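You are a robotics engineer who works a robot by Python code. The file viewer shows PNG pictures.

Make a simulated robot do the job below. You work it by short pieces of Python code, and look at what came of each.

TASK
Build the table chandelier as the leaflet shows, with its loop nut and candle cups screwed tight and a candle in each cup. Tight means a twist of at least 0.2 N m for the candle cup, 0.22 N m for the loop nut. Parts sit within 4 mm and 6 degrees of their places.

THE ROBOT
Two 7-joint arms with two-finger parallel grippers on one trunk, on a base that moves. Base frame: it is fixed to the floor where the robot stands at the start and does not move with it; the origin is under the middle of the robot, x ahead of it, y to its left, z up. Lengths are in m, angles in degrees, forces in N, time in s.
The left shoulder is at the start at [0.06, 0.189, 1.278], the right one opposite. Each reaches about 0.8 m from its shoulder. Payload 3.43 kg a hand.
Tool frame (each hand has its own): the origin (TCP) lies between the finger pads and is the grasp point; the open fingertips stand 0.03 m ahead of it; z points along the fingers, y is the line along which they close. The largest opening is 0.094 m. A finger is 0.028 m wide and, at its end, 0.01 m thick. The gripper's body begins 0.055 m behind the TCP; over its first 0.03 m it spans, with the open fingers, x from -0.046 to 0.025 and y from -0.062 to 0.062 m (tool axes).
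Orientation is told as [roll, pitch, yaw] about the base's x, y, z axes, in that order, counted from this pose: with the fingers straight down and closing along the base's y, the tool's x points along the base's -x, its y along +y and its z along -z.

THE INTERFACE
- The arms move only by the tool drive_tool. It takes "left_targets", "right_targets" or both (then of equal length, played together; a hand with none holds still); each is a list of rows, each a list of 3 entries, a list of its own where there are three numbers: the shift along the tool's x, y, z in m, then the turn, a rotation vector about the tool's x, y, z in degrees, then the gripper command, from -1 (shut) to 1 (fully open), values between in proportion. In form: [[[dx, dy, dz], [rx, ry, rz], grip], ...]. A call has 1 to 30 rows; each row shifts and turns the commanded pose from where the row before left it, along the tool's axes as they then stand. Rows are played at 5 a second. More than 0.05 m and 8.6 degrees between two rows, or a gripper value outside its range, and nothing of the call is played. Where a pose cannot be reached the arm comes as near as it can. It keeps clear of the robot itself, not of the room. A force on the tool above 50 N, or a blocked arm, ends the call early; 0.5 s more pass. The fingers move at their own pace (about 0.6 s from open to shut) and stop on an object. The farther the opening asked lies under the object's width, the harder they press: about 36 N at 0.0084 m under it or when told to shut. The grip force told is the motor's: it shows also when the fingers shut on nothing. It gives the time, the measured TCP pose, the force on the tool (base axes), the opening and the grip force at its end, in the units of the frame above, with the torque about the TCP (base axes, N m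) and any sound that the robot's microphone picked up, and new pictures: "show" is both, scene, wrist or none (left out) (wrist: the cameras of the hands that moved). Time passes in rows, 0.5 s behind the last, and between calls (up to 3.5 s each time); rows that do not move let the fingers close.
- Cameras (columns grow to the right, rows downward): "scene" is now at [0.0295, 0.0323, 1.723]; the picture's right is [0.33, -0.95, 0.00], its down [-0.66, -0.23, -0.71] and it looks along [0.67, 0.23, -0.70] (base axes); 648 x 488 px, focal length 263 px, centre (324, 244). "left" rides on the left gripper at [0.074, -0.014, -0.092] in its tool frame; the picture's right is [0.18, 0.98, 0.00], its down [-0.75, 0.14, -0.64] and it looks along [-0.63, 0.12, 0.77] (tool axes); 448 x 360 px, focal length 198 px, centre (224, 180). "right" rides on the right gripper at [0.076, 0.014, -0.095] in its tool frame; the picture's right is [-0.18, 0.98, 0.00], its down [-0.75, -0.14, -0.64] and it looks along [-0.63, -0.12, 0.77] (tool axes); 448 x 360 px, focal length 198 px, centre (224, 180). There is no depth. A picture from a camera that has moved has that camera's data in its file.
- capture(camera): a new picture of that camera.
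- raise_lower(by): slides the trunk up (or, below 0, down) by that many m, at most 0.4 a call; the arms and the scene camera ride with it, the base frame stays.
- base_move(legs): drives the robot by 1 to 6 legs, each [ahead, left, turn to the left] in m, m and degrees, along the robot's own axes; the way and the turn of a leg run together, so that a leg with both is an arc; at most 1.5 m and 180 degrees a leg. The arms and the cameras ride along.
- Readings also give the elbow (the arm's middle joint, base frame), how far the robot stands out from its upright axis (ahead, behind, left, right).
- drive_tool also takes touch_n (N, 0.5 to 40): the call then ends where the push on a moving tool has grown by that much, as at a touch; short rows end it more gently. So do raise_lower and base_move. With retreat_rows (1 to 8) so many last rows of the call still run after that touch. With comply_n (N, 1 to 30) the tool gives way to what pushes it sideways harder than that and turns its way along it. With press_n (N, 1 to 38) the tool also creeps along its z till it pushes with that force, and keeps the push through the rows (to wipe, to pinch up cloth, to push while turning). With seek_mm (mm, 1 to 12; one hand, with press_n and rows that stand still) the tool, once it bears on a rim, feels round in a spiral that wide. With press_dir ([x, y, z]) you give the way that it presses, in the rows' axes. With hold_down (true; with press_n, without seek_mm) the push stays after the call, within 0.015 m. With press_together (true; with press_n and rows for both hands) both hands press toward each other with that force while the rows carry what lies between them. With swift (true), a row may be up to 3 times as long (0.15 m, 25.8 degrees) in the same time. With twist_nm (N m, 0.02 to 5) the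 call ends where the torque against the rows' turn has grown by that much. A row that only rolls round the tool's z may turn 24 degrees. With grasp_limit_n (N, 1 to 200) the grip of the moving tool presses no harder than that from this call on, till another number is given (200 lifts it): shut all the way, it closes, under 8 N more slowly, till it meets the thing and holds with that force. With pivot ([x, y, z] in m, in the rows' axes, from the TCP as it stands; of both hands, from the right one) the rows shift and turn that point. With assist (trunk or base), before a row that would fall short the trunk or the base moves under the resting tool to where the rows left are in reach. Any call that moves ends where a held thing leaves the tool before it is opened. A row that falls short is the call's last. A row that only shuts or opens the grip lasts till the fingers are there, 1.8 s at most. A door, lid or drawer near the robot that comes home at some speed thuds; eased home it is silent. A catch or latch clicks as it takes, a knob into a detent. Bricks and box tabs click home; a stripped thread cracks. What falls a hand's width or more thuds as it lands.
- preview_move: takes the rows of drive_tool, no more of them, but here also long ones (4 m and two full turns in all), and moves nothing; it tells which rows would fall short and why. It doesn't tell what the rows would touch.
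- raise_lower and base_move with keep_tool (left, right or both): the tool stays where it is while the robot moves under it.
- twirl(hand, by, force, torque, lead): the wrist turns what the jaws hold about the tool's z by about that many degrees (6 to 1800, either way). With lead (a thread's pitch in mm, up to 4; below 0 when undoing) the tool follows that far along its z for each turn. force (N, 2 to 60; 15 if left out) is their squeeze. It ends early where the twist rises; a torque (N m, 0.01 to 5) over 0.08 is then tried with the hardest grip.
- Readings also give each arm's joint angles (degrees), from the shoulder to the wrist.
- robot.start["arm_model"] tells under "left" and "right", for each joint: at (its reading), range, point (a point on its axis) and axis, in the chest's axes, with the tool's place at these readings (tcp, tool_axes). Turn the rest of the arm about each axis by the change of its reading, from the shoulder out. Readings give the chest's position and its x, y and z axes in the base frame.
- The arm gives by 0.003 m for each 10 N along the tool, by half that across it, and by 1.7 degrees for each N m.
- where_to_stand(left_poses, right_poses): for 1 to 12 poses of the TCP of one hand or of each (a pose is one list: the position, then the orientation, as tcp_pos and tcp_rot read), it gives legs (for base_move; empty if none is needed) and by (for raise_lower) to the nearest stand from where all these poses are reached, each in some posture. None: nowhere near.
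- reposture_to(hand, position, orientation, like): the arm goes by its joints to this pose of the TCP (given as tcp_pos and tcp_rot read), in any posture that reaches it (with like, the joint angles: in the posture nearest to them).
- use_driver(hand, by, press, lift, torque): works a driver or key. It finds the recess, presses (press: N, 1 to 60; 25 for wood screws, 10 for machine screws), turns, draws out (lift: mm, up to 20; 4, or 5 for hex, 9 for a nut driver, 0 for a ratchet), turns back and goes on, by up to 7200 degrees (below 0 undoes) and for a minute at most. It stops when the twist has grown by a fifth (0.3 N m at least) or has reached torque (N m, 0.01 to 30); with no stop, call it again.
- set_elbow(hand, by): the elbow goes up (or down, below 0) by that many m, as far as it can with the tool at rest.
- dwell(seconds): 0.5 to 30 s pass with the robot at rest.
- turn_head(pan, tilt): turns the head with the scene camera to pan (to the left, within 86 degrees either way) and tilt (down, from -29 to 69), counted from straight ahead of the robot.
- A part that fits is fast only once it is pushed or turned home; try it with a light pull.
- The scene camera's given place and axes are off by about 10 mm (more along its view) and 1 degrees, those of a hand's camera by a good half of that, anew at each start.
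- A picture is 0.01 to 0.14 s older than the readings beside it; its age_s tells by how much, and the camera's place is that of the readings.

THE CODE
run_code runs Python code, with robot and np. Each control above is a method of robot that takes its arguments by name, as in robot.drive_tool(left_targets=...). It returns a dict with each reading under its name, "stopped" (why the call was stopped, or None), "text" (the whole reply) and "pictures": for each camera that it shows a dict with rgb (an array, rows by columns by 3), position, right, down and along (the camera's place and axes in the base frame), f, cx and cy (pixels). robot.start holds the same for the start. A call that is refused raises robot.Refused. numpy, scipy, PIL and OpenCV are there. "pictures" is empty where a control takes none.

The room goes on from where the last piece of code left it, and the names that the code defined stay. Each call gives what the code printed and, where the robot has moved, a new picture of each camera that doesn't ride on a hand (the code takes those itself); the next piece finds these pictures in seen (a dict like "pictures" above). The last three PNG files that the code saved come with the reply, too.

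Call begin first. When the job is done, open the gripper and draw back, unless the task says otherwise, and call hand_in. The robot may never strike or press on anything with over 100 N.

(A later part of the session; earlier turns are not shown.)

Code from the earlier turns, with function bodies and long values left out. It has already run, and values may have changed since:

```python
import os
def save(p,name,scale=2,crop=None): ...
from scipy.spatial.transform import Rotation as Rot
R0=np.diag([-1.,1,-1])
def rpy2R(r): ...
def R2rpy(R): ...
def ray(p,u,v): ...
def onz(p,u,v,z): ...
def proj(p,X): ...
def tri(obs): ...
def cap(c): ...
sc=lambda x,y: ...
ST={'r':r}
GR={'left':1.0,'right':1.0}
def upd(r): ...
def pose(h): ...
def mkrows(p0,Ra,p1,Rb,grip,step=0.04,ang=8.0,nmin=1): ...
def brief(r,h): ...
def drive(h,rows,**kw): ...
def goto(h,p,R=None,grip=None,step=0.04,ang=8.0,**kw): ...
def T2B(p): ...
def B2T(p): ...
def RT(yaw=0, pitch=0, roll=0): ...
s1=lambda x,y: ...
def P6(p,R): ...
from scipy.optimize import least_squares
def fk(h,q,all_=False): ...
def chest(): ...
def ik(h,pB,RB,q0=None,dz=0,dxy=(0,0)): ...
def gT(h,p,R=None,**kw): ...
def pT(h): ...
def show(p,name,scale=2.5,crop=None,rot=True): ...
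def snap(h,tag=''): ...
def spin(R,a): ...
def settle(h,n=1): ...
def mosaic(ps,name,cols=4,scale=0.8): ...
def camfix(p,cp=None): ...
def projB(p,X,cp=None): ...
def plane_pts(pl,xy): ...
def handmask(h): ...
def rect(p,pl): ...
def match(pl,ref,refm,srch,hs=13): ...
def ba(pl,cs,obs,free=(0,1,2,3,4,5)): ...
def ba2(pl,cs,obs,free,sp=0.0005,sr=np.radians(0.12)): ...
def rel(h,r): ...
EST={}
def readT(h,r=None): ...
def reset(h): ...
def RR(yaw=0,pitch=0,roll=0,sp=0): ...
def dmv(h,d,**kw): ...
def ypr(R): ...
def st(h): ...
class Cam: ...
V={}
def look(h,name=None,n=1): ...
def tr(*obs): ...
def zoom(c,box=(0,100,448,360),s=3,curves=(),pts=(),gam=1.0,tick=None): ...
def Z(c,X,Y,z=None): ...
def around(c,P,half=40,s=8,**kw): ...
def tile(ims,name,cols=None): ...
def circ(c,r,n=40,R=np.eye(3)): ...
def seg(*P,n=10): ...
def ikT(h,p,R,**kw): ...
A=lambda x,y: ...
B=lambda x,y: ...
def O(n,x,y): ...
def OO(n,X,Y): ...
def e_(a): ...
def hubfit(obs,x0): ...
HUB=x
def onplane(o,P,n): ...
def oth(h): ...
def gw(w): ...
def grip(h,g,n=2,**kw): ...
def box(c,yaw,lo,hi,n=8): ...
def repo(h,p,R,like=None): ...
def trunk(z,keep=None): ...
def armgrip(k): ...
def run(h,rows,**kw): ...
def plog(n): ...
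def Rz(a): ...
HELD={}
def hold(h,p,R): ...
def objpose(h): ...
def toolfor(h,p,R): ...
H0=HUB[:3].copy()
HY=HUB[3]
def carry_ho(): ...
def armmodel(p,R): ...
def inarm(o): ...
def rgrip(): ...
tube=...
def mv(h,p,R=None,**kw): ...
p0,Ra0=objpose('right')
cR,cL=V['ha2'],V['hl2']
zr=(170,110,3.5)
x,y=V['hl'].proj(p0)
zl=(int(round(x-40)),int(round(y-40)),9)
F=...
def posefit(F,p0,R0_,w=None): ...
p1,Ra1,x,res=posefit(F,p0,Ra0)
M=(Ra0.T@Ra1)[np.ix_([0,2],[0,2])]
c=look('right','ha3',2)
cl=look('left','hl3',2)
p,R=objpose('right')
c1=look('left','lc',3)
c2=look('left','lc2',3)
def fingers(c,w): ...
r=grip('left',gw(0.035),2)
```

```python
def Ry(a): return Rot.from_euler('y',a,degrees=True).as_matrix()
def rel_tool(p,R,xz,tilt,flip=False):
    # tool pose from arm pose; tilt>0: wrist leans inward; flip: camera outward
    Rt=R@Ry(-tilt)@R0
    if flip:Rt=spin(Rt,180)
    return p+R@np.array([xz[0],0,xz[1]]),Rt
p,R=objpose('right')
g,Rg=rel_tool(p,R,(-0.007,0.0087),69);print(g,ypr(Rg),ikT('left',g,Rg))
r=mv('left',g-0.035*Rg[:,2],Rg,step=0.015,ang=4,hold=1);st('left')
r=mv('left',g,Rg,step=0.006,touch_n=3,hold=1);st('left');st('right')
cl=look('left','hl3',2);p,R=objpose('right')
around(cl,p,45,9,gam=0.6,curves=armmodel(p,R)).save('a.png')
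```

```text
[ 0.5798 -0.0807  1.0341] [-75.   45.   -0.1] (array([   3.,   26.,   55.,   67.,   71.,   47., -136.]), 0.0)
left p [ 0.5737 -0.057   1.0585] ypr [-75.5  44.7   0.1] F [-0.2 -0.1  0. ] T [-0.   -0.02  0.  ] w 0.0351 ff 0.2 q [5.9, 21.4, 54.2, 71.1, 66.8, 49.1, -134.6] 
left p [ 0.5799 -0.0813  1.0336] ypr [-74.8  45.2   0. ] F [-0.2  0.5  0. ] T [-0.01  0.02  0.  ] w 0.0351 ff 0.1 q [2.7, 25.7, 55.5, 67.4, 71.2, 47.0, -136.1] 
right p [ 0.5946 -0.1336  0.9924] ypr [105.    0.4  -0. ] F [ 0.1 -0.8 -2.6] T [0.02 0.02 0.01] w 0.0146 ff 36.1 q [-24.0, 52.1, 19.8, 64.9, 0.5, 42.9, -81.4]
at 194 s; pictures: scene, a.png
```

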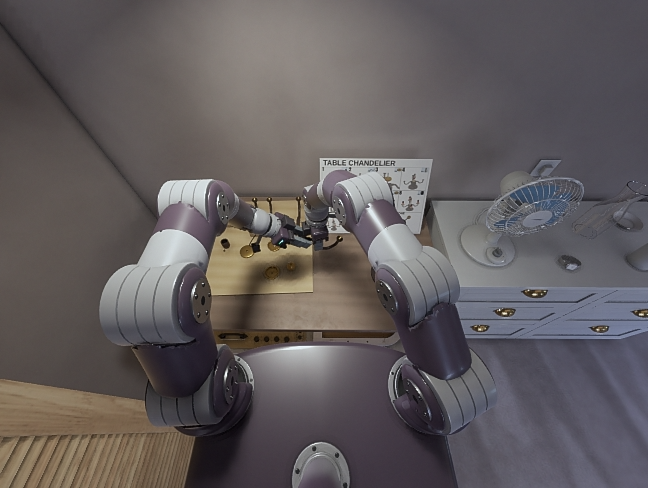

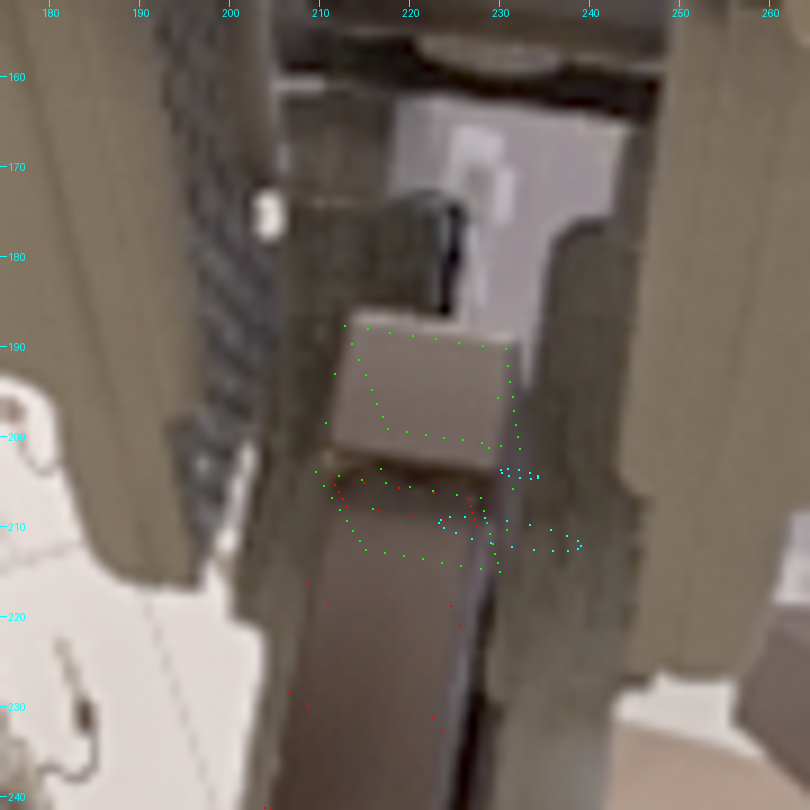

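```python
r=grip('left',gw(0.02));r=grip('left',-1,3);st('left');st('right')
assert 0.012<r['left_grip_width']<0.0142
hold('left',*objpose('right'))
r=grip('right',gw(0.035),3)
c=look('right','ha4',2);p,R=objpose('left');im1=zoom(c,(170,110,320,360),3.5,gam=0.6,curves=armmodel(p,R)+[p+tube@R.T])
g,Rg=rel_tool(p,R,(0.053,0.0115),0,True);print(g,ypr(Rg),ikT('right',g,Rg))
r=mv('right',g,Rg,step=0.006,ang=3,touch_n=3,hold=1);st('right');st('left')
c=look('right','ha5',2);p,R=objpose('left')
tile([im1,zoom(c,(170,110,320,360),3.5,gam=0.6,curves=armmodel(p,R)+[p+tube@R.T])],'a.png')
```

```text
left p [ 0.58   -0.0817  1.0334] ypr [-74.7  45.2  -0.1] F [-0.1  0.6  0. ] T [ 0.03 -0.01  0.07] w 0.0135 ff 36.5 q [2.6, 25.8, 55.4, 67.4, 71.3, 47.0, -135.9] 
right p [ 0.5948 -0.1337  0.9924] ypr [105.    0.4   0.1] F [ 0.2 -0.  -1.8] T [ 0.01  0.03 -0.03] w 0.0146 ff 35.8 q [-24.0, 52.2, 19.8, 64.9, 0.5, 43.0, -81.3] 
[ 0.5944 -0.1348  1.012 ] [104.6  24.2   0.3] (array([ -14.,   49.,   25.,   63.,   33.,   48., -114.]), 0.0)
right p [ 0.5941 -0.1357  1.0117] ypr [104.3  23.9   0.3] F [ 0.2 -0.1  0.4] T [-0.03 -0.01 -0.02] w 0.0346 ff 0.0 q [-14.3, 49.6, 22.7, 65.4, 33.4, 47.6, -114.1] 
left p [ 0.5801 -0.0818  1.0333] ypr [-74.7  45.   -0.3] F [-0.1 -0.4  0.9] T [ 0.09  0.04 -0.03] w 0.0135 ff 35.6 q [2.5, 25.9, 55.3, 67.3, 71.0, 46.9, -135.7]
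at 198 s; pictures: scene, a.png
```

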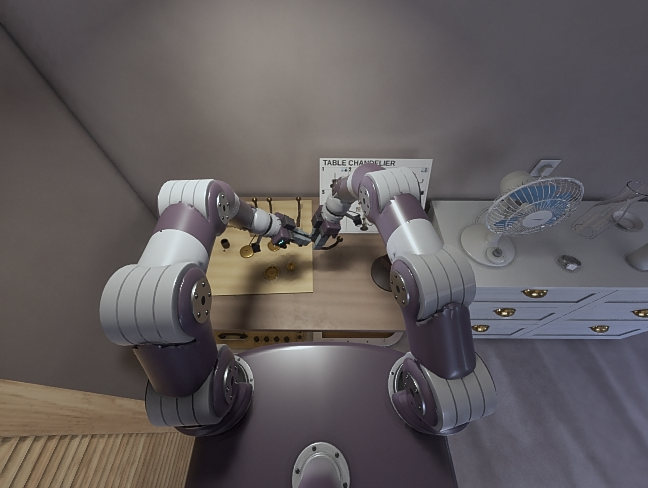

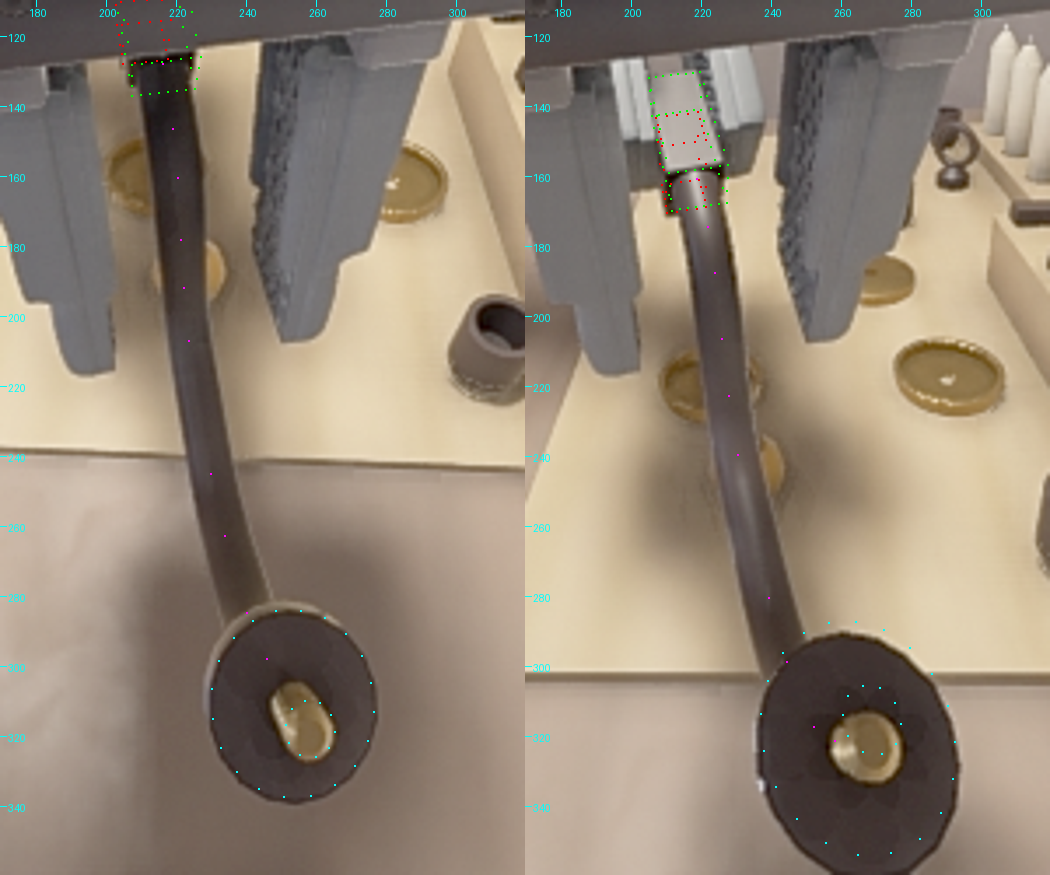

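```python
r=grip('right',gw(0.018));r=grip('right',-1,3);st('right');st('left')
assert 0.008<r['right_grip_width']<0.0128
c0=look('right','hb',2)
hold('right',*objpose('left'))
r=grip('left',gw(0.035),3)
r=dmv('right',[0,0,0.003],hold=3);st('right')
c=look('right','ha',2);p,R=objpose('right')
tile([zoom(c0,(170,110,320,360),3.5,gam=0.6,curves=armmodel(p,R)),zoom(c,(170,110,320,360),3.5,gam=0.6,curves=armmodel(p,R))],'a.png')
```

```text
right p [ 0.5935 -0.1353  1.0116] ypr [104.3  23.9   0.3] F [ 1.3 -0.4 -0.4] T [ 0.04 -0.    0.01] w 0.0103 ff 35.9 q [-14.4, 49.6, 22.7, 65.4, 33.4, 47.7, -114.0] 
left p [ 0.5801 -0.0819  1.0332] ypr [-74.6  45.   -0.4] F [-1.1  0.5  0.3] T [ 0.09  0.07 -0.03] w 0.0135 ff 36.3 q [2.6, 26.0, 55.2, 67.3, 70.8, 47.0, -135.5] 
right p [ 0.5938 -0.1349  1.0146] ypr [104.2  24.1   0.3] F [ 0.7  0.5 -3. ] T [-0.01  0.02 -0.02] w 0.0103 ff 35.7 q [-14.4, 49.4, 22.5, 65.4, 33.2, 48.0, -113.7]
at 202 s; pictures: scene, a.png
```

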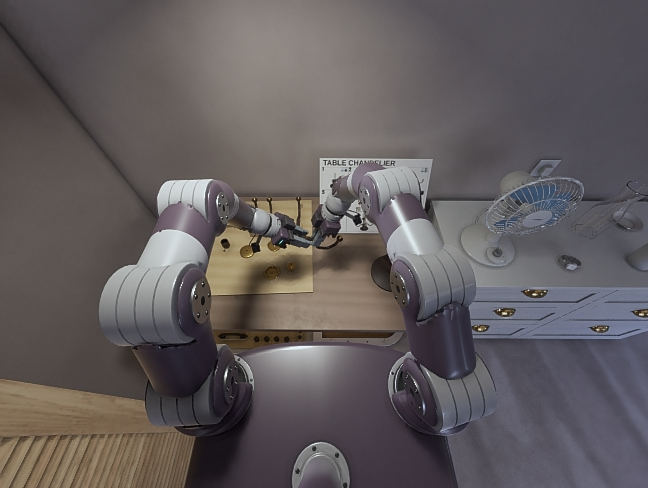

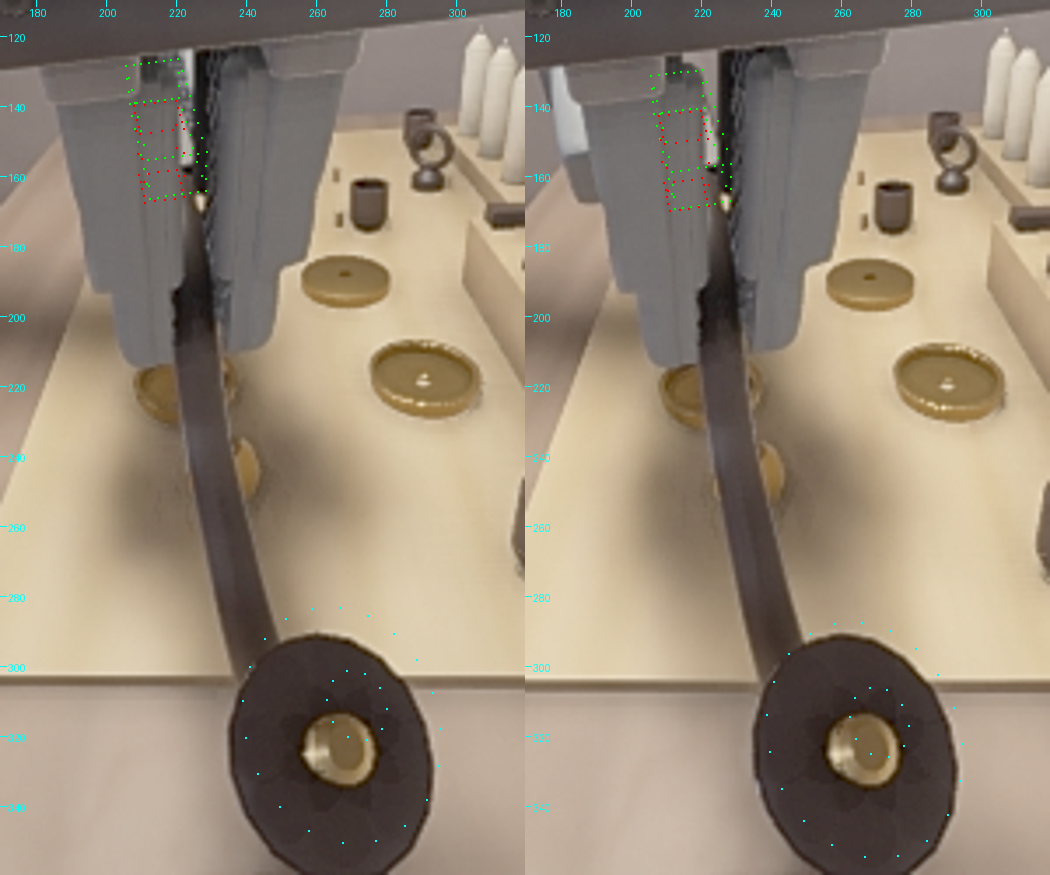

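```python
e=EST['left'];r=mv('left',e['p']-0.04*e['R'][:,2],step=0.02)
LV=np.array([0.56,-0.045,1.03])
r=mv('left',LV+[0,0,0.01],RR(-60,42),grip=gw(0.07),step=0.02,hold=1);st('left')
def mvobj(h,p,R,**kw):
    g,Rg=toolfor(h,p,R);return mv(h,g,Rg,**kw)
MP=np.array([0.60,-0.12,1.0])
r=mvobj('right',MP,Rz(-62),step=0.02,ang=5,hold=2);st('right')
c1=look('left','m1',3);c1.hp=(EST['right']['p'].copy(),EST['right']['R'].copy());p,R=objpose('right');i1=around(c1,p+R@[0.007,0,-0.015],35,10,gam=0.6,curves=armmodel(p,R))
r=mvobj('right',MP+[0,-0.01,0],Rz(-150),step=0.02,ang=6,hold=2);st('right')
c2=look('left','m2',3);c2.hp=(EST['right']['p'].copy(),EST['right']['R'].copy());p,R=objpose('right');i2=around(c2,p+R@[0.007,0,-0.015],35,10,gam=0.6,curves=armmodel(p,R))
tile([i1,i2],'a.png');z2=c2.z
zoom(c2,(130,120,400,330),4,gam=0.6,curves=armmodel(p,R)+[p+tube@R.T]).save('b.png')
```

```text
left p [ 0.5603 -0.0452  1.0395] ypr [-59.9  41.8  -0.2] F [ 0.8  0.6 -0.3] T [ 0.01 -0.01 -0.01] w 0.0705 ff 0.0 q [5.4, 12.8, 63.3, 76.7, 81.4, 37.8, -137.4] 
right p [ 0.6243 -0.1672  1.0117] ypr [118.   -0.4  -0.4] F [ 0.4  0.9 -1.5] T [ 0.05  0.04 -0.06] w 0.0103 ff 36.1 q [-19.6, 52.6, 18.2, 61.5, -0.5, 47.3, -98.1] 
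right p [ 0.5538 -0.1555  1.0117] ypr [29.9 -0.5 -0.6] F [ 0.1 -0.1 -2.4] T [ 0.02 -0.06 -0.01] w 0.0103 ff 36.9 q [-24.0, 39.9, 26.4, 76.4, -1.0, 37.5, -5.1]
at 209 s; pictures: scene, a.png, b.png
```

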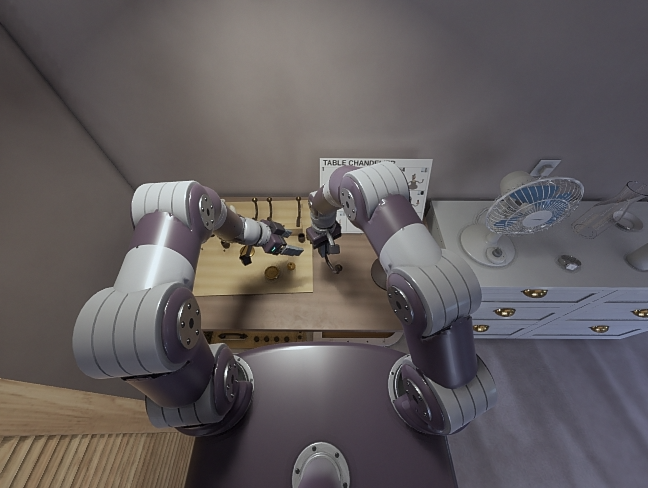

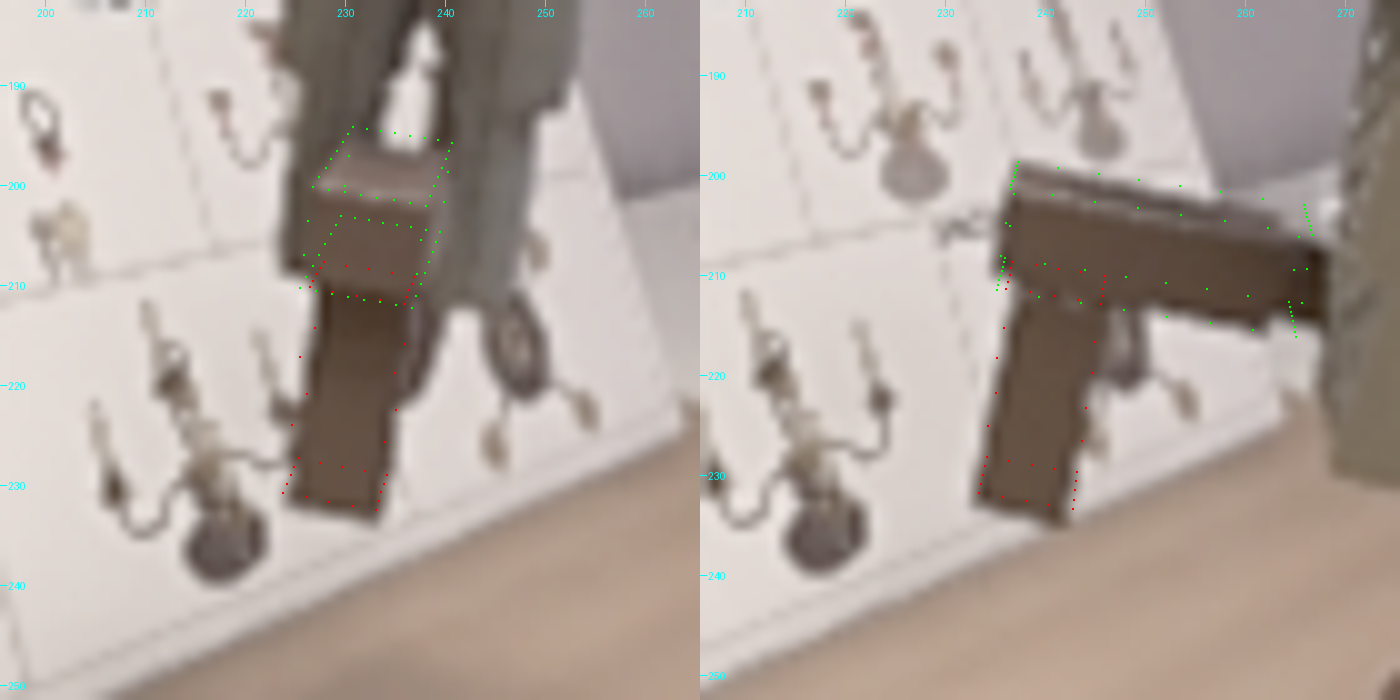

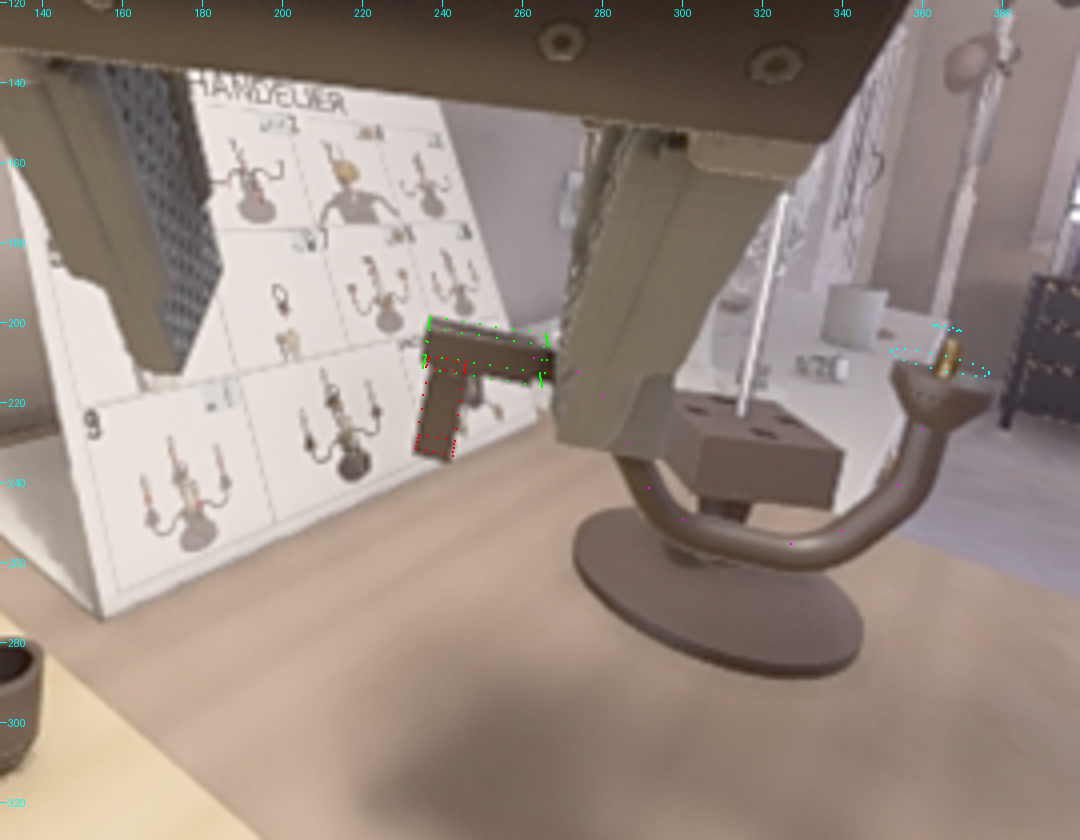

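```python
def heldfit(h,F,w=np.array([200,200,200,10,10,10.])):
    t0,Q0=HELD[h]
    def f(x):
        Q=Q0@Rot.from_rotvec(x[3:]).as_matrix();t=t0+Q0@x[:3]
        res=np.concatenate([o[0].proj(o[0].hp[0]+o[0].hp[1]@(t+Q@np.array(P)))-o[1:] for o,P in F])
        return np.r_[res,x*w]
    s=least_squares(f,np.zeros(6),x_scale=[.001]*3+[.01]*3);x=s.x
    HELD[h]=(t0+Q0@x[:3],Q0@Rot.from_rotvec(x[3:]).as_matrix());print('fit',(x[:3]*1000).round(1),np.degrees(x[3:]).round(1),s.fun[:-6].round(1))
def armmodel(p,R):
    b=box([0,0,0],0,(0,-0.0065,-0.005),(0.031,0.0065,0.006));t=box([0,0,0],0,(0.0015,-0.005,-0.0325),(0.0115,0.005,-0.005),n=5)
    s=np.vstack([circ([0.137,0,0.0255],0.003,10),circ([0.137,0,0.016],0.0115,20)])
    return [p+x@R.T for x in(b,t,s)]
c1,c2=V['m1'],V['m2'];zb=(130,120,4)
cr=V['ha'];cr.hp=(cr.tcp,cr.R)
F=[(Z(c1,290,507),[0.0015,0.005,-0.0325]),(Z(c1,378,523),[0.0015,-0.005,-0.0325]),(Z(c1,318,188),[0,0.0065,0.006]),(Z(c1,440,203),[0,-0.0065,0.006]),
   (Z(c2,272,507,z2),[0.0015,-0.005,-0.0325]),(Z(c2,365,528,z2),[0.0115,-0.005,-0.0325]),(Z(c2,955,338,zb),[0.137,0,0.0255]),(Z(c2,942,378,zb),[0.137,0,0.016]),(Z(cr,873-525,747,(170,110,3.5)),[0.137,0,0.0255])]
heldfit('right',F)
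print(HELD['right'][0],ypr(HELD['right'][1].T))
def armat(k,dz):  # arm pose with its tenon over socket k, dz above the seated height
    a=HY+90*k;return H0+(HUB[4]-0.0065)*e_(a)+[0,0,0.005+dz],Rz(a)
r=mv('left',[0.56,0.0,1.05],RR(-60,35))
r=mvobj('right',[0.50,-0.27,1.04],Rz(-150),step=0.025);st('right')
```

```text
fit [ 1.1 -0.9 -0.1] [0.  1.5 0.1] [ 0.3 -0.2 -0.  -0.2  0.4 -0.2 -0.5  0.2  1.2  0.1  0.4 -0.3 -0.7  1.1  0.3 -0.5 -0.1 -0.4]
[-0.0522  0.0002  0.0111] [179.6  -1.8  -0.2]
right p [ 0.4525 -0.2954  1.0516] ypr [29.5 -1.8  0. ] F [ 0.9 -0.1 -1.6] T [ 0.02 -0.04 -0.01] w 0.0103 ff 35.7 q [-8.0, 13.2, 36.3, 106.4, -1.8, 25.7, -19.9]
at 212 s; pictures: scene
```

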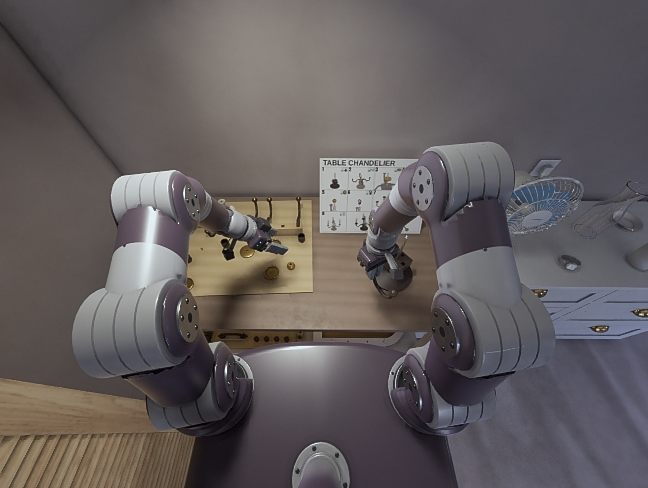

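```python
def hubmodel():
    return [np.vstack([box(H0+HUB[4]*e_(HY+90*k),HY,(-0.006,-0.006,0),(0.006,0.006,0),n=6) for k in range(4)]+[box(H0,HY,(-0.0375,-0.0375,0),(0.0375,0.0375,0),n=12)])]
p,R=armat(2,0.09)
r=mvobj('right',p+0.07*R[:,0],R,step=0.025)
p,R=armat(2,0.05);r=mvobj('right',p+0.01*R[:,0],R,step=0.02)
LH=H0+0.135*e_(128)+[0,0,0.075];print(ikT('left',LH,RR(-52,35)))
r=mv('left',LH+[0,0.05,0.04],RR(-52,35),grip=1);r=mv('left',LH,RR(-52,35),hold=1);st('left')
r=mvobj('right',*armat(2,0.0315),step=0.006,hold=2,touch_n=3);st('right')
def check(name='ck',half=32,s=14,h='left',at=None):
    c=look(h,name,3);p,R=objpose('right');c.hp=(EST['right']['p'].copy(),EST['right']['R'].copy())
    around(c,p+R@[0.0065,0,-0.03] if at is None else at,half,s,gam=0.55,curves=hubmodel()+armmodel(p,R)[1:2]).save('a.png');return c
c=check()
```

```text
(array([ -43.,   11.,   81.,   54.,  100.,    5., -107.]), 0.0)
left p [ 0.482  -0.3037  1.0001] ypr [-52.2  35.    0.3] F [ 0.8  0.1 -0.4] T [ 0.04 -0.    0.  ] w 0.0935 ff 0.1 q [-42.9, 11.9, 79.1, 56.0, 108.6, 5.3, -116.3] 
right p [ 0.5089 -0.455   0.9746] ypr [37.7 -1.8 -0.4] F [ 0.6 -0.2 -2.3] T [ 0.02 -0.02 -0.02] w 0.0103 ff 36.0 q [16.4, 34.3, 34.4, 87.8, -4.2, 24.1, -50.3]
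at 222 s; pictures: scene, a.png
```

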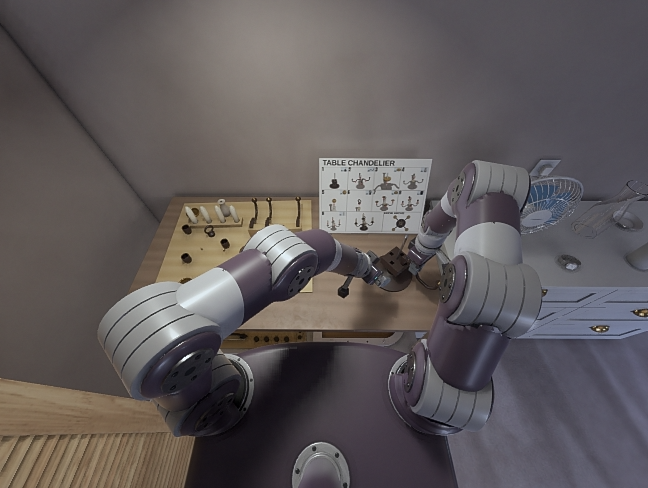

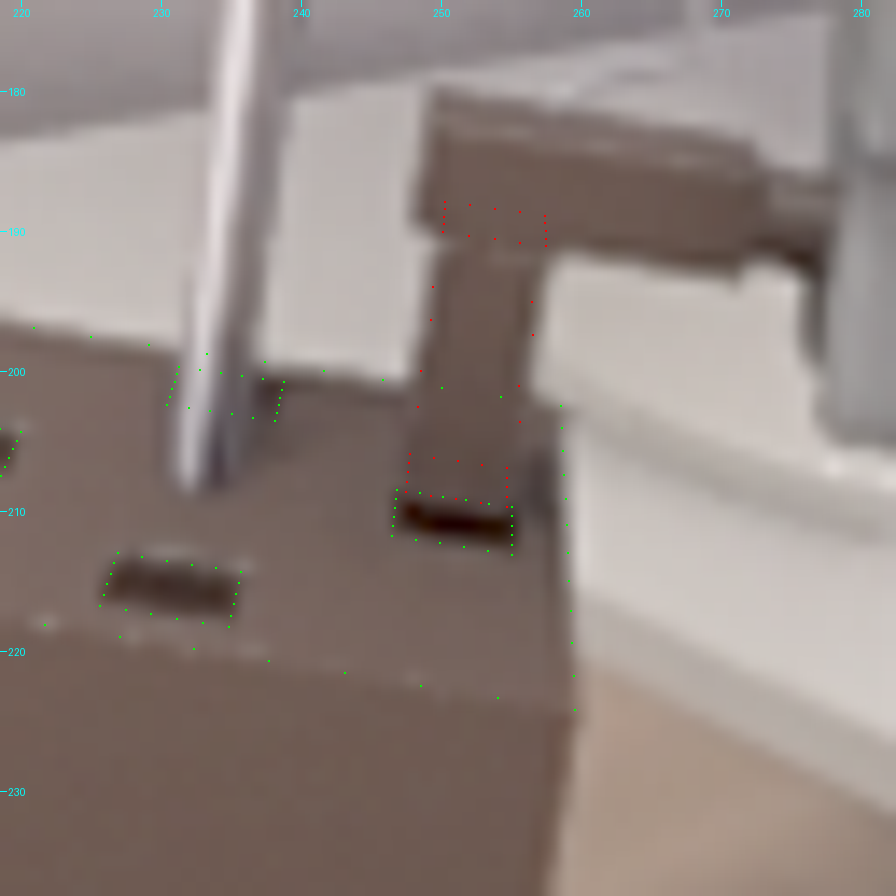

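```python
r=mvobj('right',*armat(2,0.022),step=0.0015,hold=1,touch_n=3);st('right');print(objpose('right')[0]-armat(2,0)[0])
if not r['stopped']:
    r=mvobj('right',*armat(2,-0.002),step=0.002,hold=1,touch_n=4);st('right');print(objpose('right')[0]-armat(2,0)[0])
print(r['text'][:300])
c=check(at=H0+0.03*e_(218))
```

```text
STOP stopped in row 5 (right hand): the force on the tool changed by as much as was asked; the commanded pose now lies on the row's line, as far along as the tool got
right p [ 0.5099 -0.4549  0.9702] ypr [37.7 -1.8 -0.4] F [-0.2  0.1 -1.6] T [ 0.03 -0.03  0.  ] w 0.0103 ff 35.7 q [16.5, 35.1, 34.5, 87.3, -4.3, 23.8, -50.4] stopped in row 5 (right hand): the force on the tool changed by as much as was asked; the commanded pose now lies on the row's line, as far along as the tool got
[0.0011 0.0002 0.0276]
clock: 223.2
left_tcp_pos: [0.5689, 0.038, 0.9989]
left_tcp_rot: [0.2, -35.0, -16.2]
left_contact_force: [-0.1, 0.4, 0.2]
left_ft_torque: [0.0, -0.02, -0.03]
left_grip_width: 0.0935
left_finger_force: 0.0
left_joint angles: [-42.9, 12.1, 79.0, 55.9, 108.6, 5.3, -116.3]
left_elbow: [0.2805, 0.0908, 1
at 223 s; pictures: scene, a.png
```

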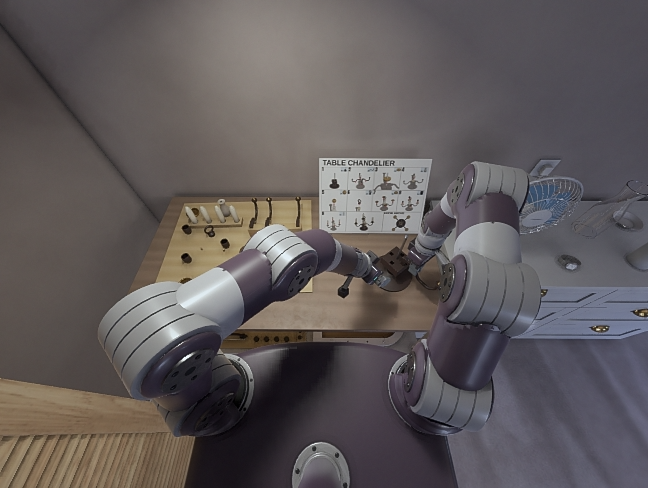

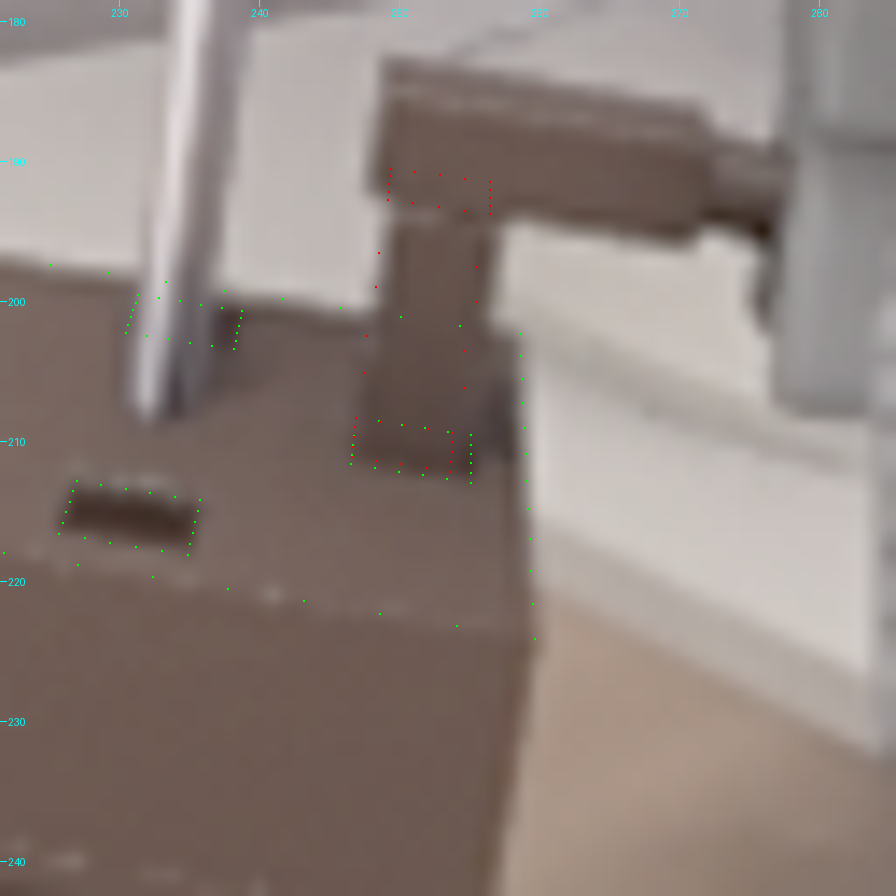

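```python
def probe(h,offs,ex,ey,up=0.0015,down=0.006,tn=3.0,step=0.0012):
    cur=np.zeros(2)
    for o in offs:
        d=np.array(o)/1000-cur;cur=np.array(o)/1000
        R=EST[h]['R'];g=GR[h];z=[0,0,0]
        rows=[[(R.T@np.array([0,0,up])).tolist(),z,g],[(R.T@(d[0]*ex+d[1]*ey)).tolist(),z,g],[z,z,g]]
        run(h,rows)
        n=int(round((up+down)/step));rows=[[(R.T@np.array([0,0,-step])).tolist(),z,g]]*n+[[z,z,g]]
        r=run(h,rows,touch_n=tn)
        print(o,'in' if not r['stopped'] else 'stop',EST[h]['p'],B2T(r[h+'_contact_force']).round(1))
        if not r['stopped']:return True
    return False
ok=probe('right',[(-0.8,0),(-0.8,0.9),(-0.8,-0.9)],e_(218),e_(308))
c=check(at=H0+0.03*e_(218))
```

```text
(-0.8, 0) stop [ 0.5092 -0.4549  0.9709] [-0.6  0.9 -1.5]
(-0.8, 0.9) stop [ 0.5098 -0.4544  0.9695] [-0.2 -0.3 -1.3]
(-0.8, -0.9) stop [ 0.5079 -0.452   0.9709] [ 0.1  0.4 -2.3]
at 229 s; pictures: scene, a.png
```

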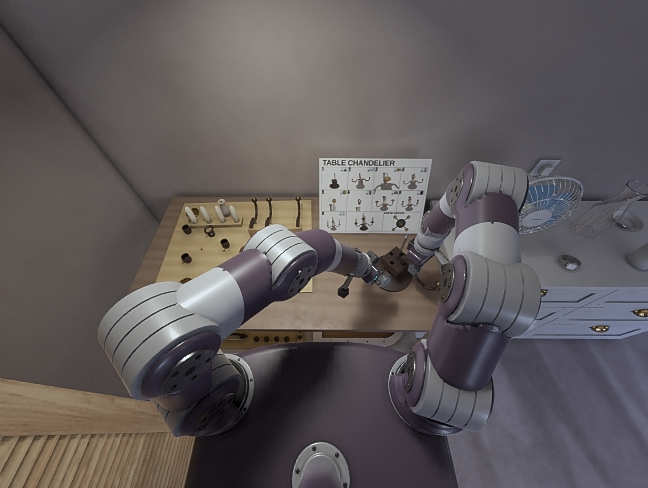

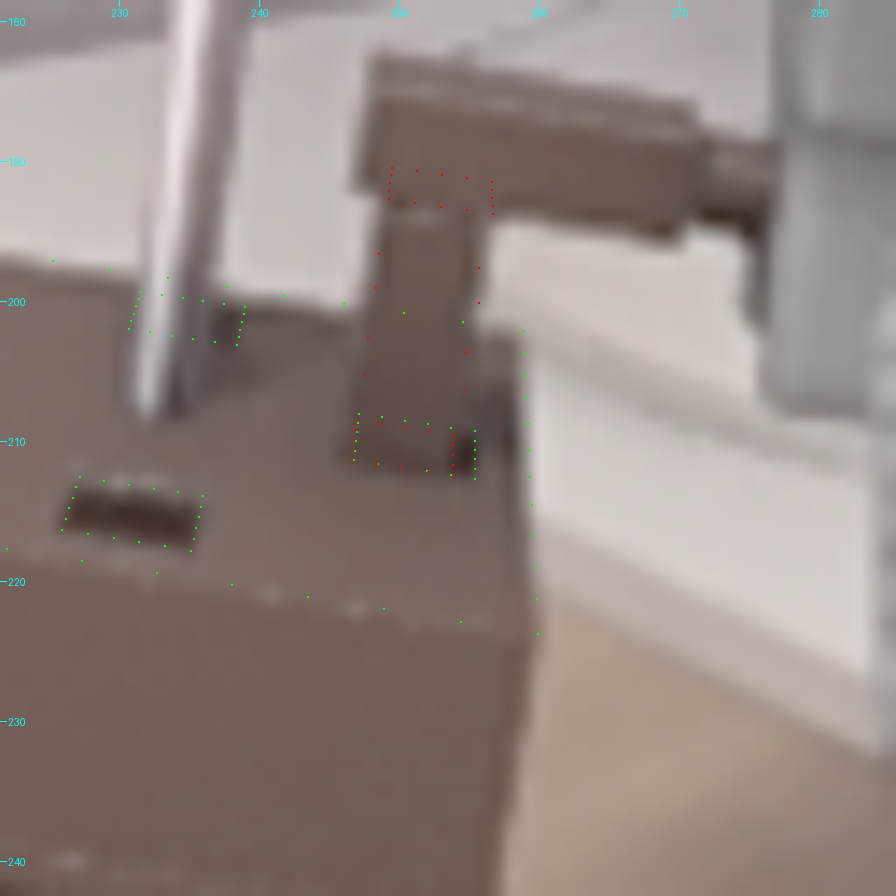

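```python
def rel(h,*ds,**kw):
    R=EST[h]['R'];return run(h,[[(R.T@np.array(d,float)).tolist(),[0,0,0],GR[h]] for d in ds],**kw)
r=rel('right',[0,0,0.0012],0.0008*e_(218)+0.0009*e_(308),[0,0,0],[0,0,0])
c=check(at=H0+0.03*e_(218));os.rename('a.png','b.png')
dn=(EST['right']['R'].T@np.array([0,0,-1.])).tolist()
r=rel('right',[0,0,0],[0,0,0],press_n=4,seek_mm=3,press_dir=dn);st('right');print(r['text'][:200]);print([(k,r[k]) for k in r if k not in robot.start]);print(objpose('right')[0]-armat(2,0)[0])
c=check(at=H0+0.03*e_(218))
```

```text
right p [ 0.5068 -0.4563  0.9601] ypr [36.9 -0.1 -0.1] F [ 0.8  0.1 -3.1] T [-0.06 -0.    0.04] w 0.0103 ff 36.1 q [17.6, 35.7, 35.3, 87.4, -0.5, 21.5, -54.0] stopped in row 2 (right hand): it sank and bears again, or is held from two sides; the commanded pose is now the measured one
clock: 235.2
left_tcp_pos: [0.569, 0.0381, 0.9989]
left_tcp_rot: [0.2, -35.0, -16.2]
left_contact_force: [-0.5, 0.9, 0.1]
left_mean force: [0.03, 0.08, -0.02]
left_ft_torque: [-0.01, 0.0, 0.0]
left_gr
[('left_mean force', [0.03, 0.08, -0.02]), ('right_mean force', [0.35, -1.24, 0.59]), ("right joints allow a turn about the tool's z of", [220.0, -110.0]), ('the right tool went since the first touch', [-0.0002, -0.0027, -0.0089]), ('stopped in row 2 (right hand)', 'it sank and bears again, or is held from two sides; the commanded pose is now the measured one')]
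[-0.0012 -0.0015  0.019 ]
at 235 s; pictures: scene, b.png, a.png
```

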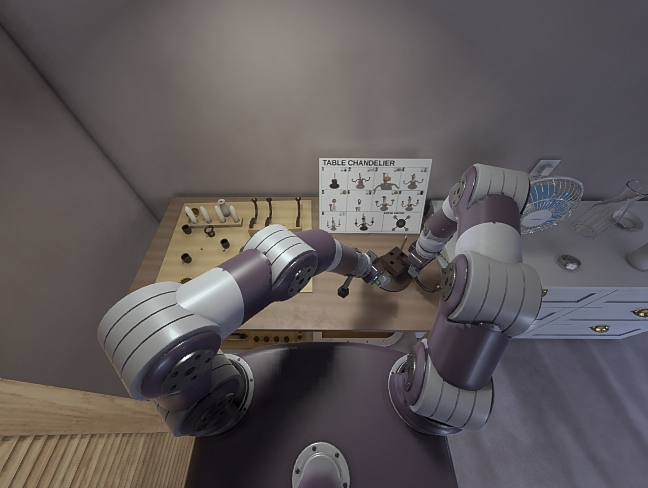

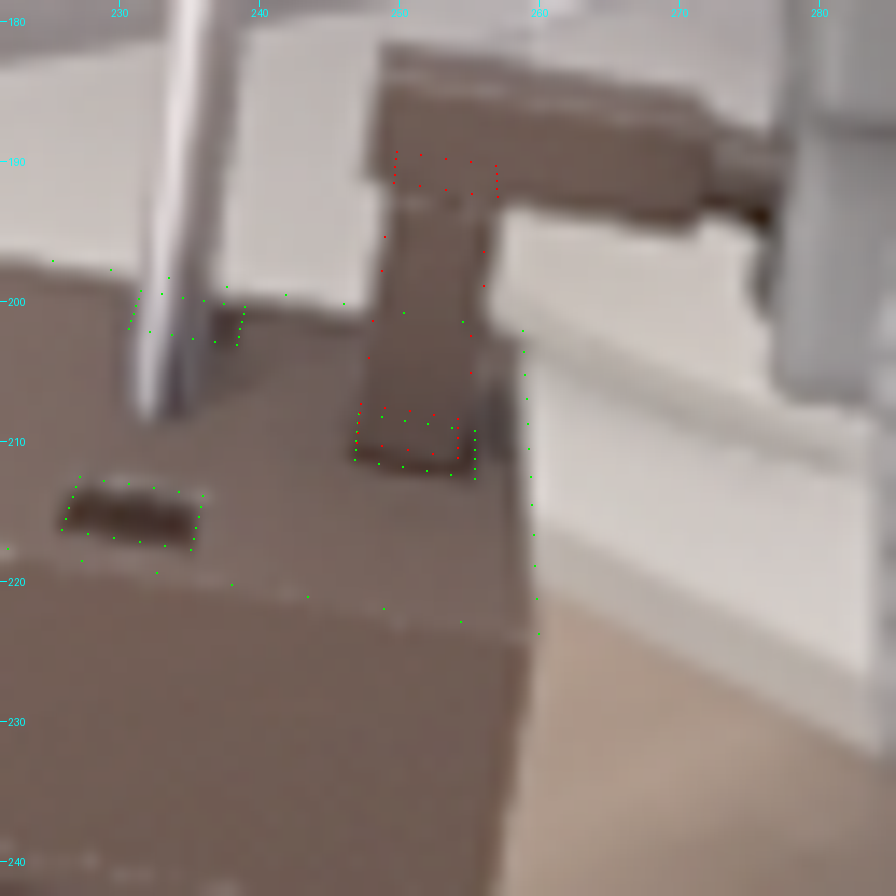

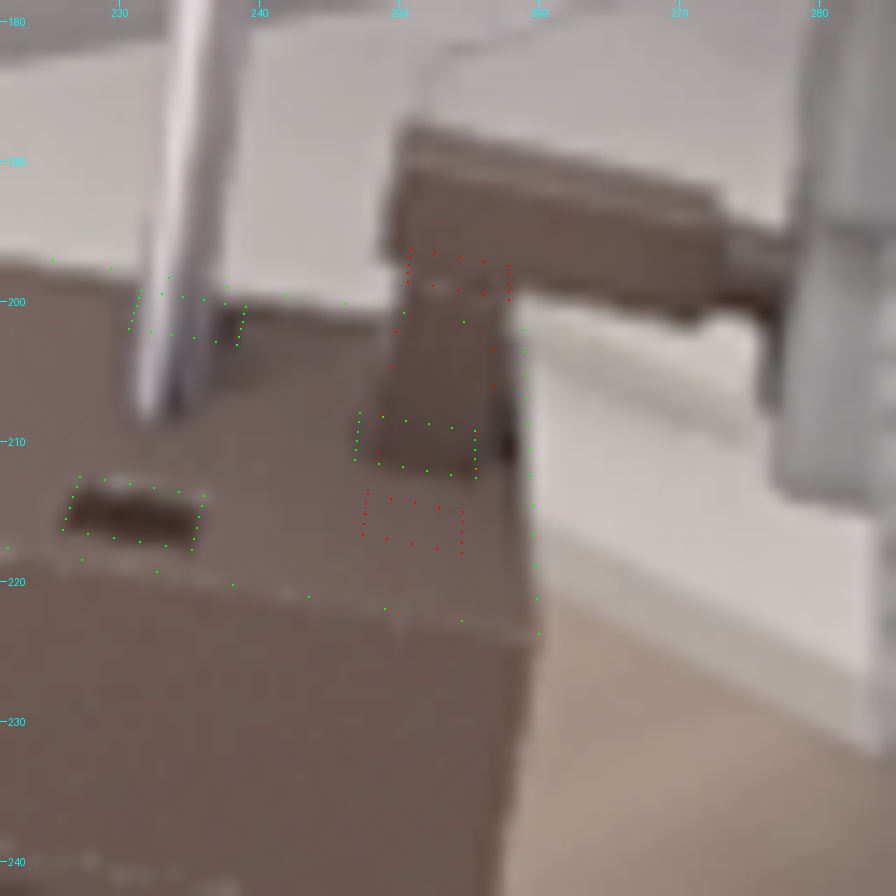

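```python
def seat(k,tn=5):
    p,R=objpose('right');dz=p[2]-armat(k,0)[0][2]
    m=p+R@np.array([0.0065,0,-0.005-dz]);Rn=Rz(HY+90*k)
    print('mouth offset',Rn.T@(m-(H0+HUB[4]*e_(HY+90*k)))*1000,'dz',dz)
    r=mvobj('right',m-Rn@np.array([0.0065,0,-0.005-dz]),Rn,ang=0.6,hold=1);st('right')
    n=int(np.ceil((dz+0.003)/0.002))
    r=rel('right',*[[0,0,-0.002]]*n,[0,0,0],touch_n=tn);st('right');print(objpose('right')[0]-armat(k,0)[0])
    return r
r=seat(2)
c=check(at=H0+0.03*e_(218))
```

```text
mouth offset [ 1.1584  0.2556 -0.1824] dz 0.019011219028248094
right p [ 0.508  -0.4558  0.9613] ypr [37.  -1.9 -0. ] F [-1.6  1.  -2.3] T [ 0.05 -0.03  0.02] w 0.0103 ff 35.8 q [16.7, 36.5, 34.6, 86.4, -4.0, 23.6, -50.2] 
right p [ 0.5079 -0.4565  0.9556] ypr [37.1 -2.1 -0. ] F [ 0.9  0.4 -4.5] T [-0.04  0.04  0.06] w 0.0103 ff 36.1 q [16.7, 37.3, 34.8, 85.9, -4.3, 23.0, -49.9] stopped in row 6 (right hand): the force on the tool changed by as much as was asked; the commanded pose now lies on the row's line, as far along as the tool got
[-0.0007 -0.0017  0.0128]
at 238 s; pictures: scene, a.png
```

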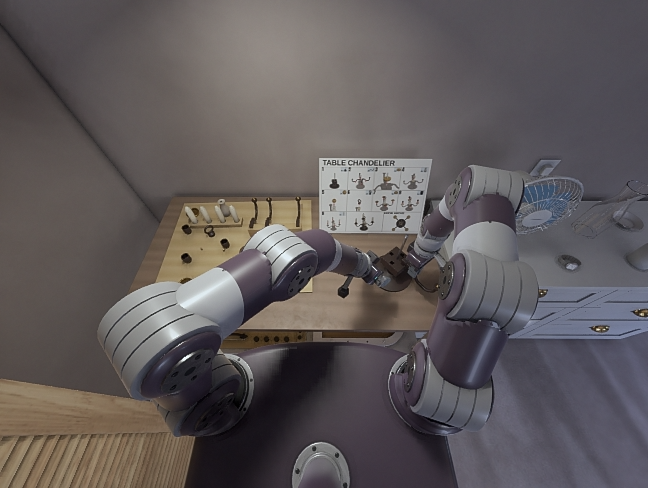

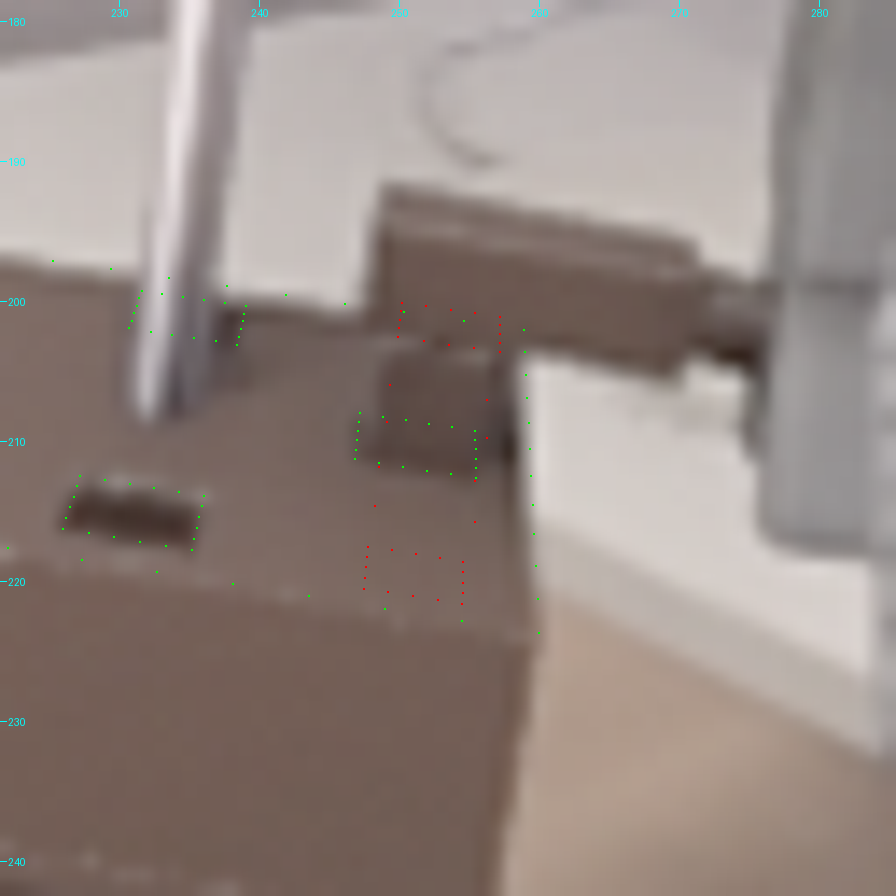

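```python
def ft(h,a):
    r=ST['r'];F=B2T(r.get(h+'_mean force',r[h+'_contact_force']));T=B2T(r[h+'_ft_torque']);return Rz(a).T@F,Rz(a).T@T
for i in range(3):
    r=rel('right',[0,0,-0.001],[0,0,-0.001],[0,0,0],[0,0,0],[0,0,0]);F,T=ft('right',218)
    print(F.round(1),T.round(2),(Rz(218).T@(objpose('right')[0]-armat(2,0)[0])*1000).round(1),ypr(EST['right']['R']))
    if F[2]>8:break
c=check(at=H0+0.03*e_(218))
```

```text
[0.8 0.2 2.4] [0.03 0.12 0.11] [ 1.   0.8 11.8] [37.3 -1.8 -0.1]
[1.5 0.1 5.2] [0.02 0.22 0.1 ] [ 2.1  0.2 12.1] [37.3 -1.7 -0.1]
[ 2.4 -0.2 10.1] [0.01 0.18 0.13] [ 0.5  1.5 12.4] [37.2 -1.5 -0.2]
at 241 s; pictures: scene, a.png
```

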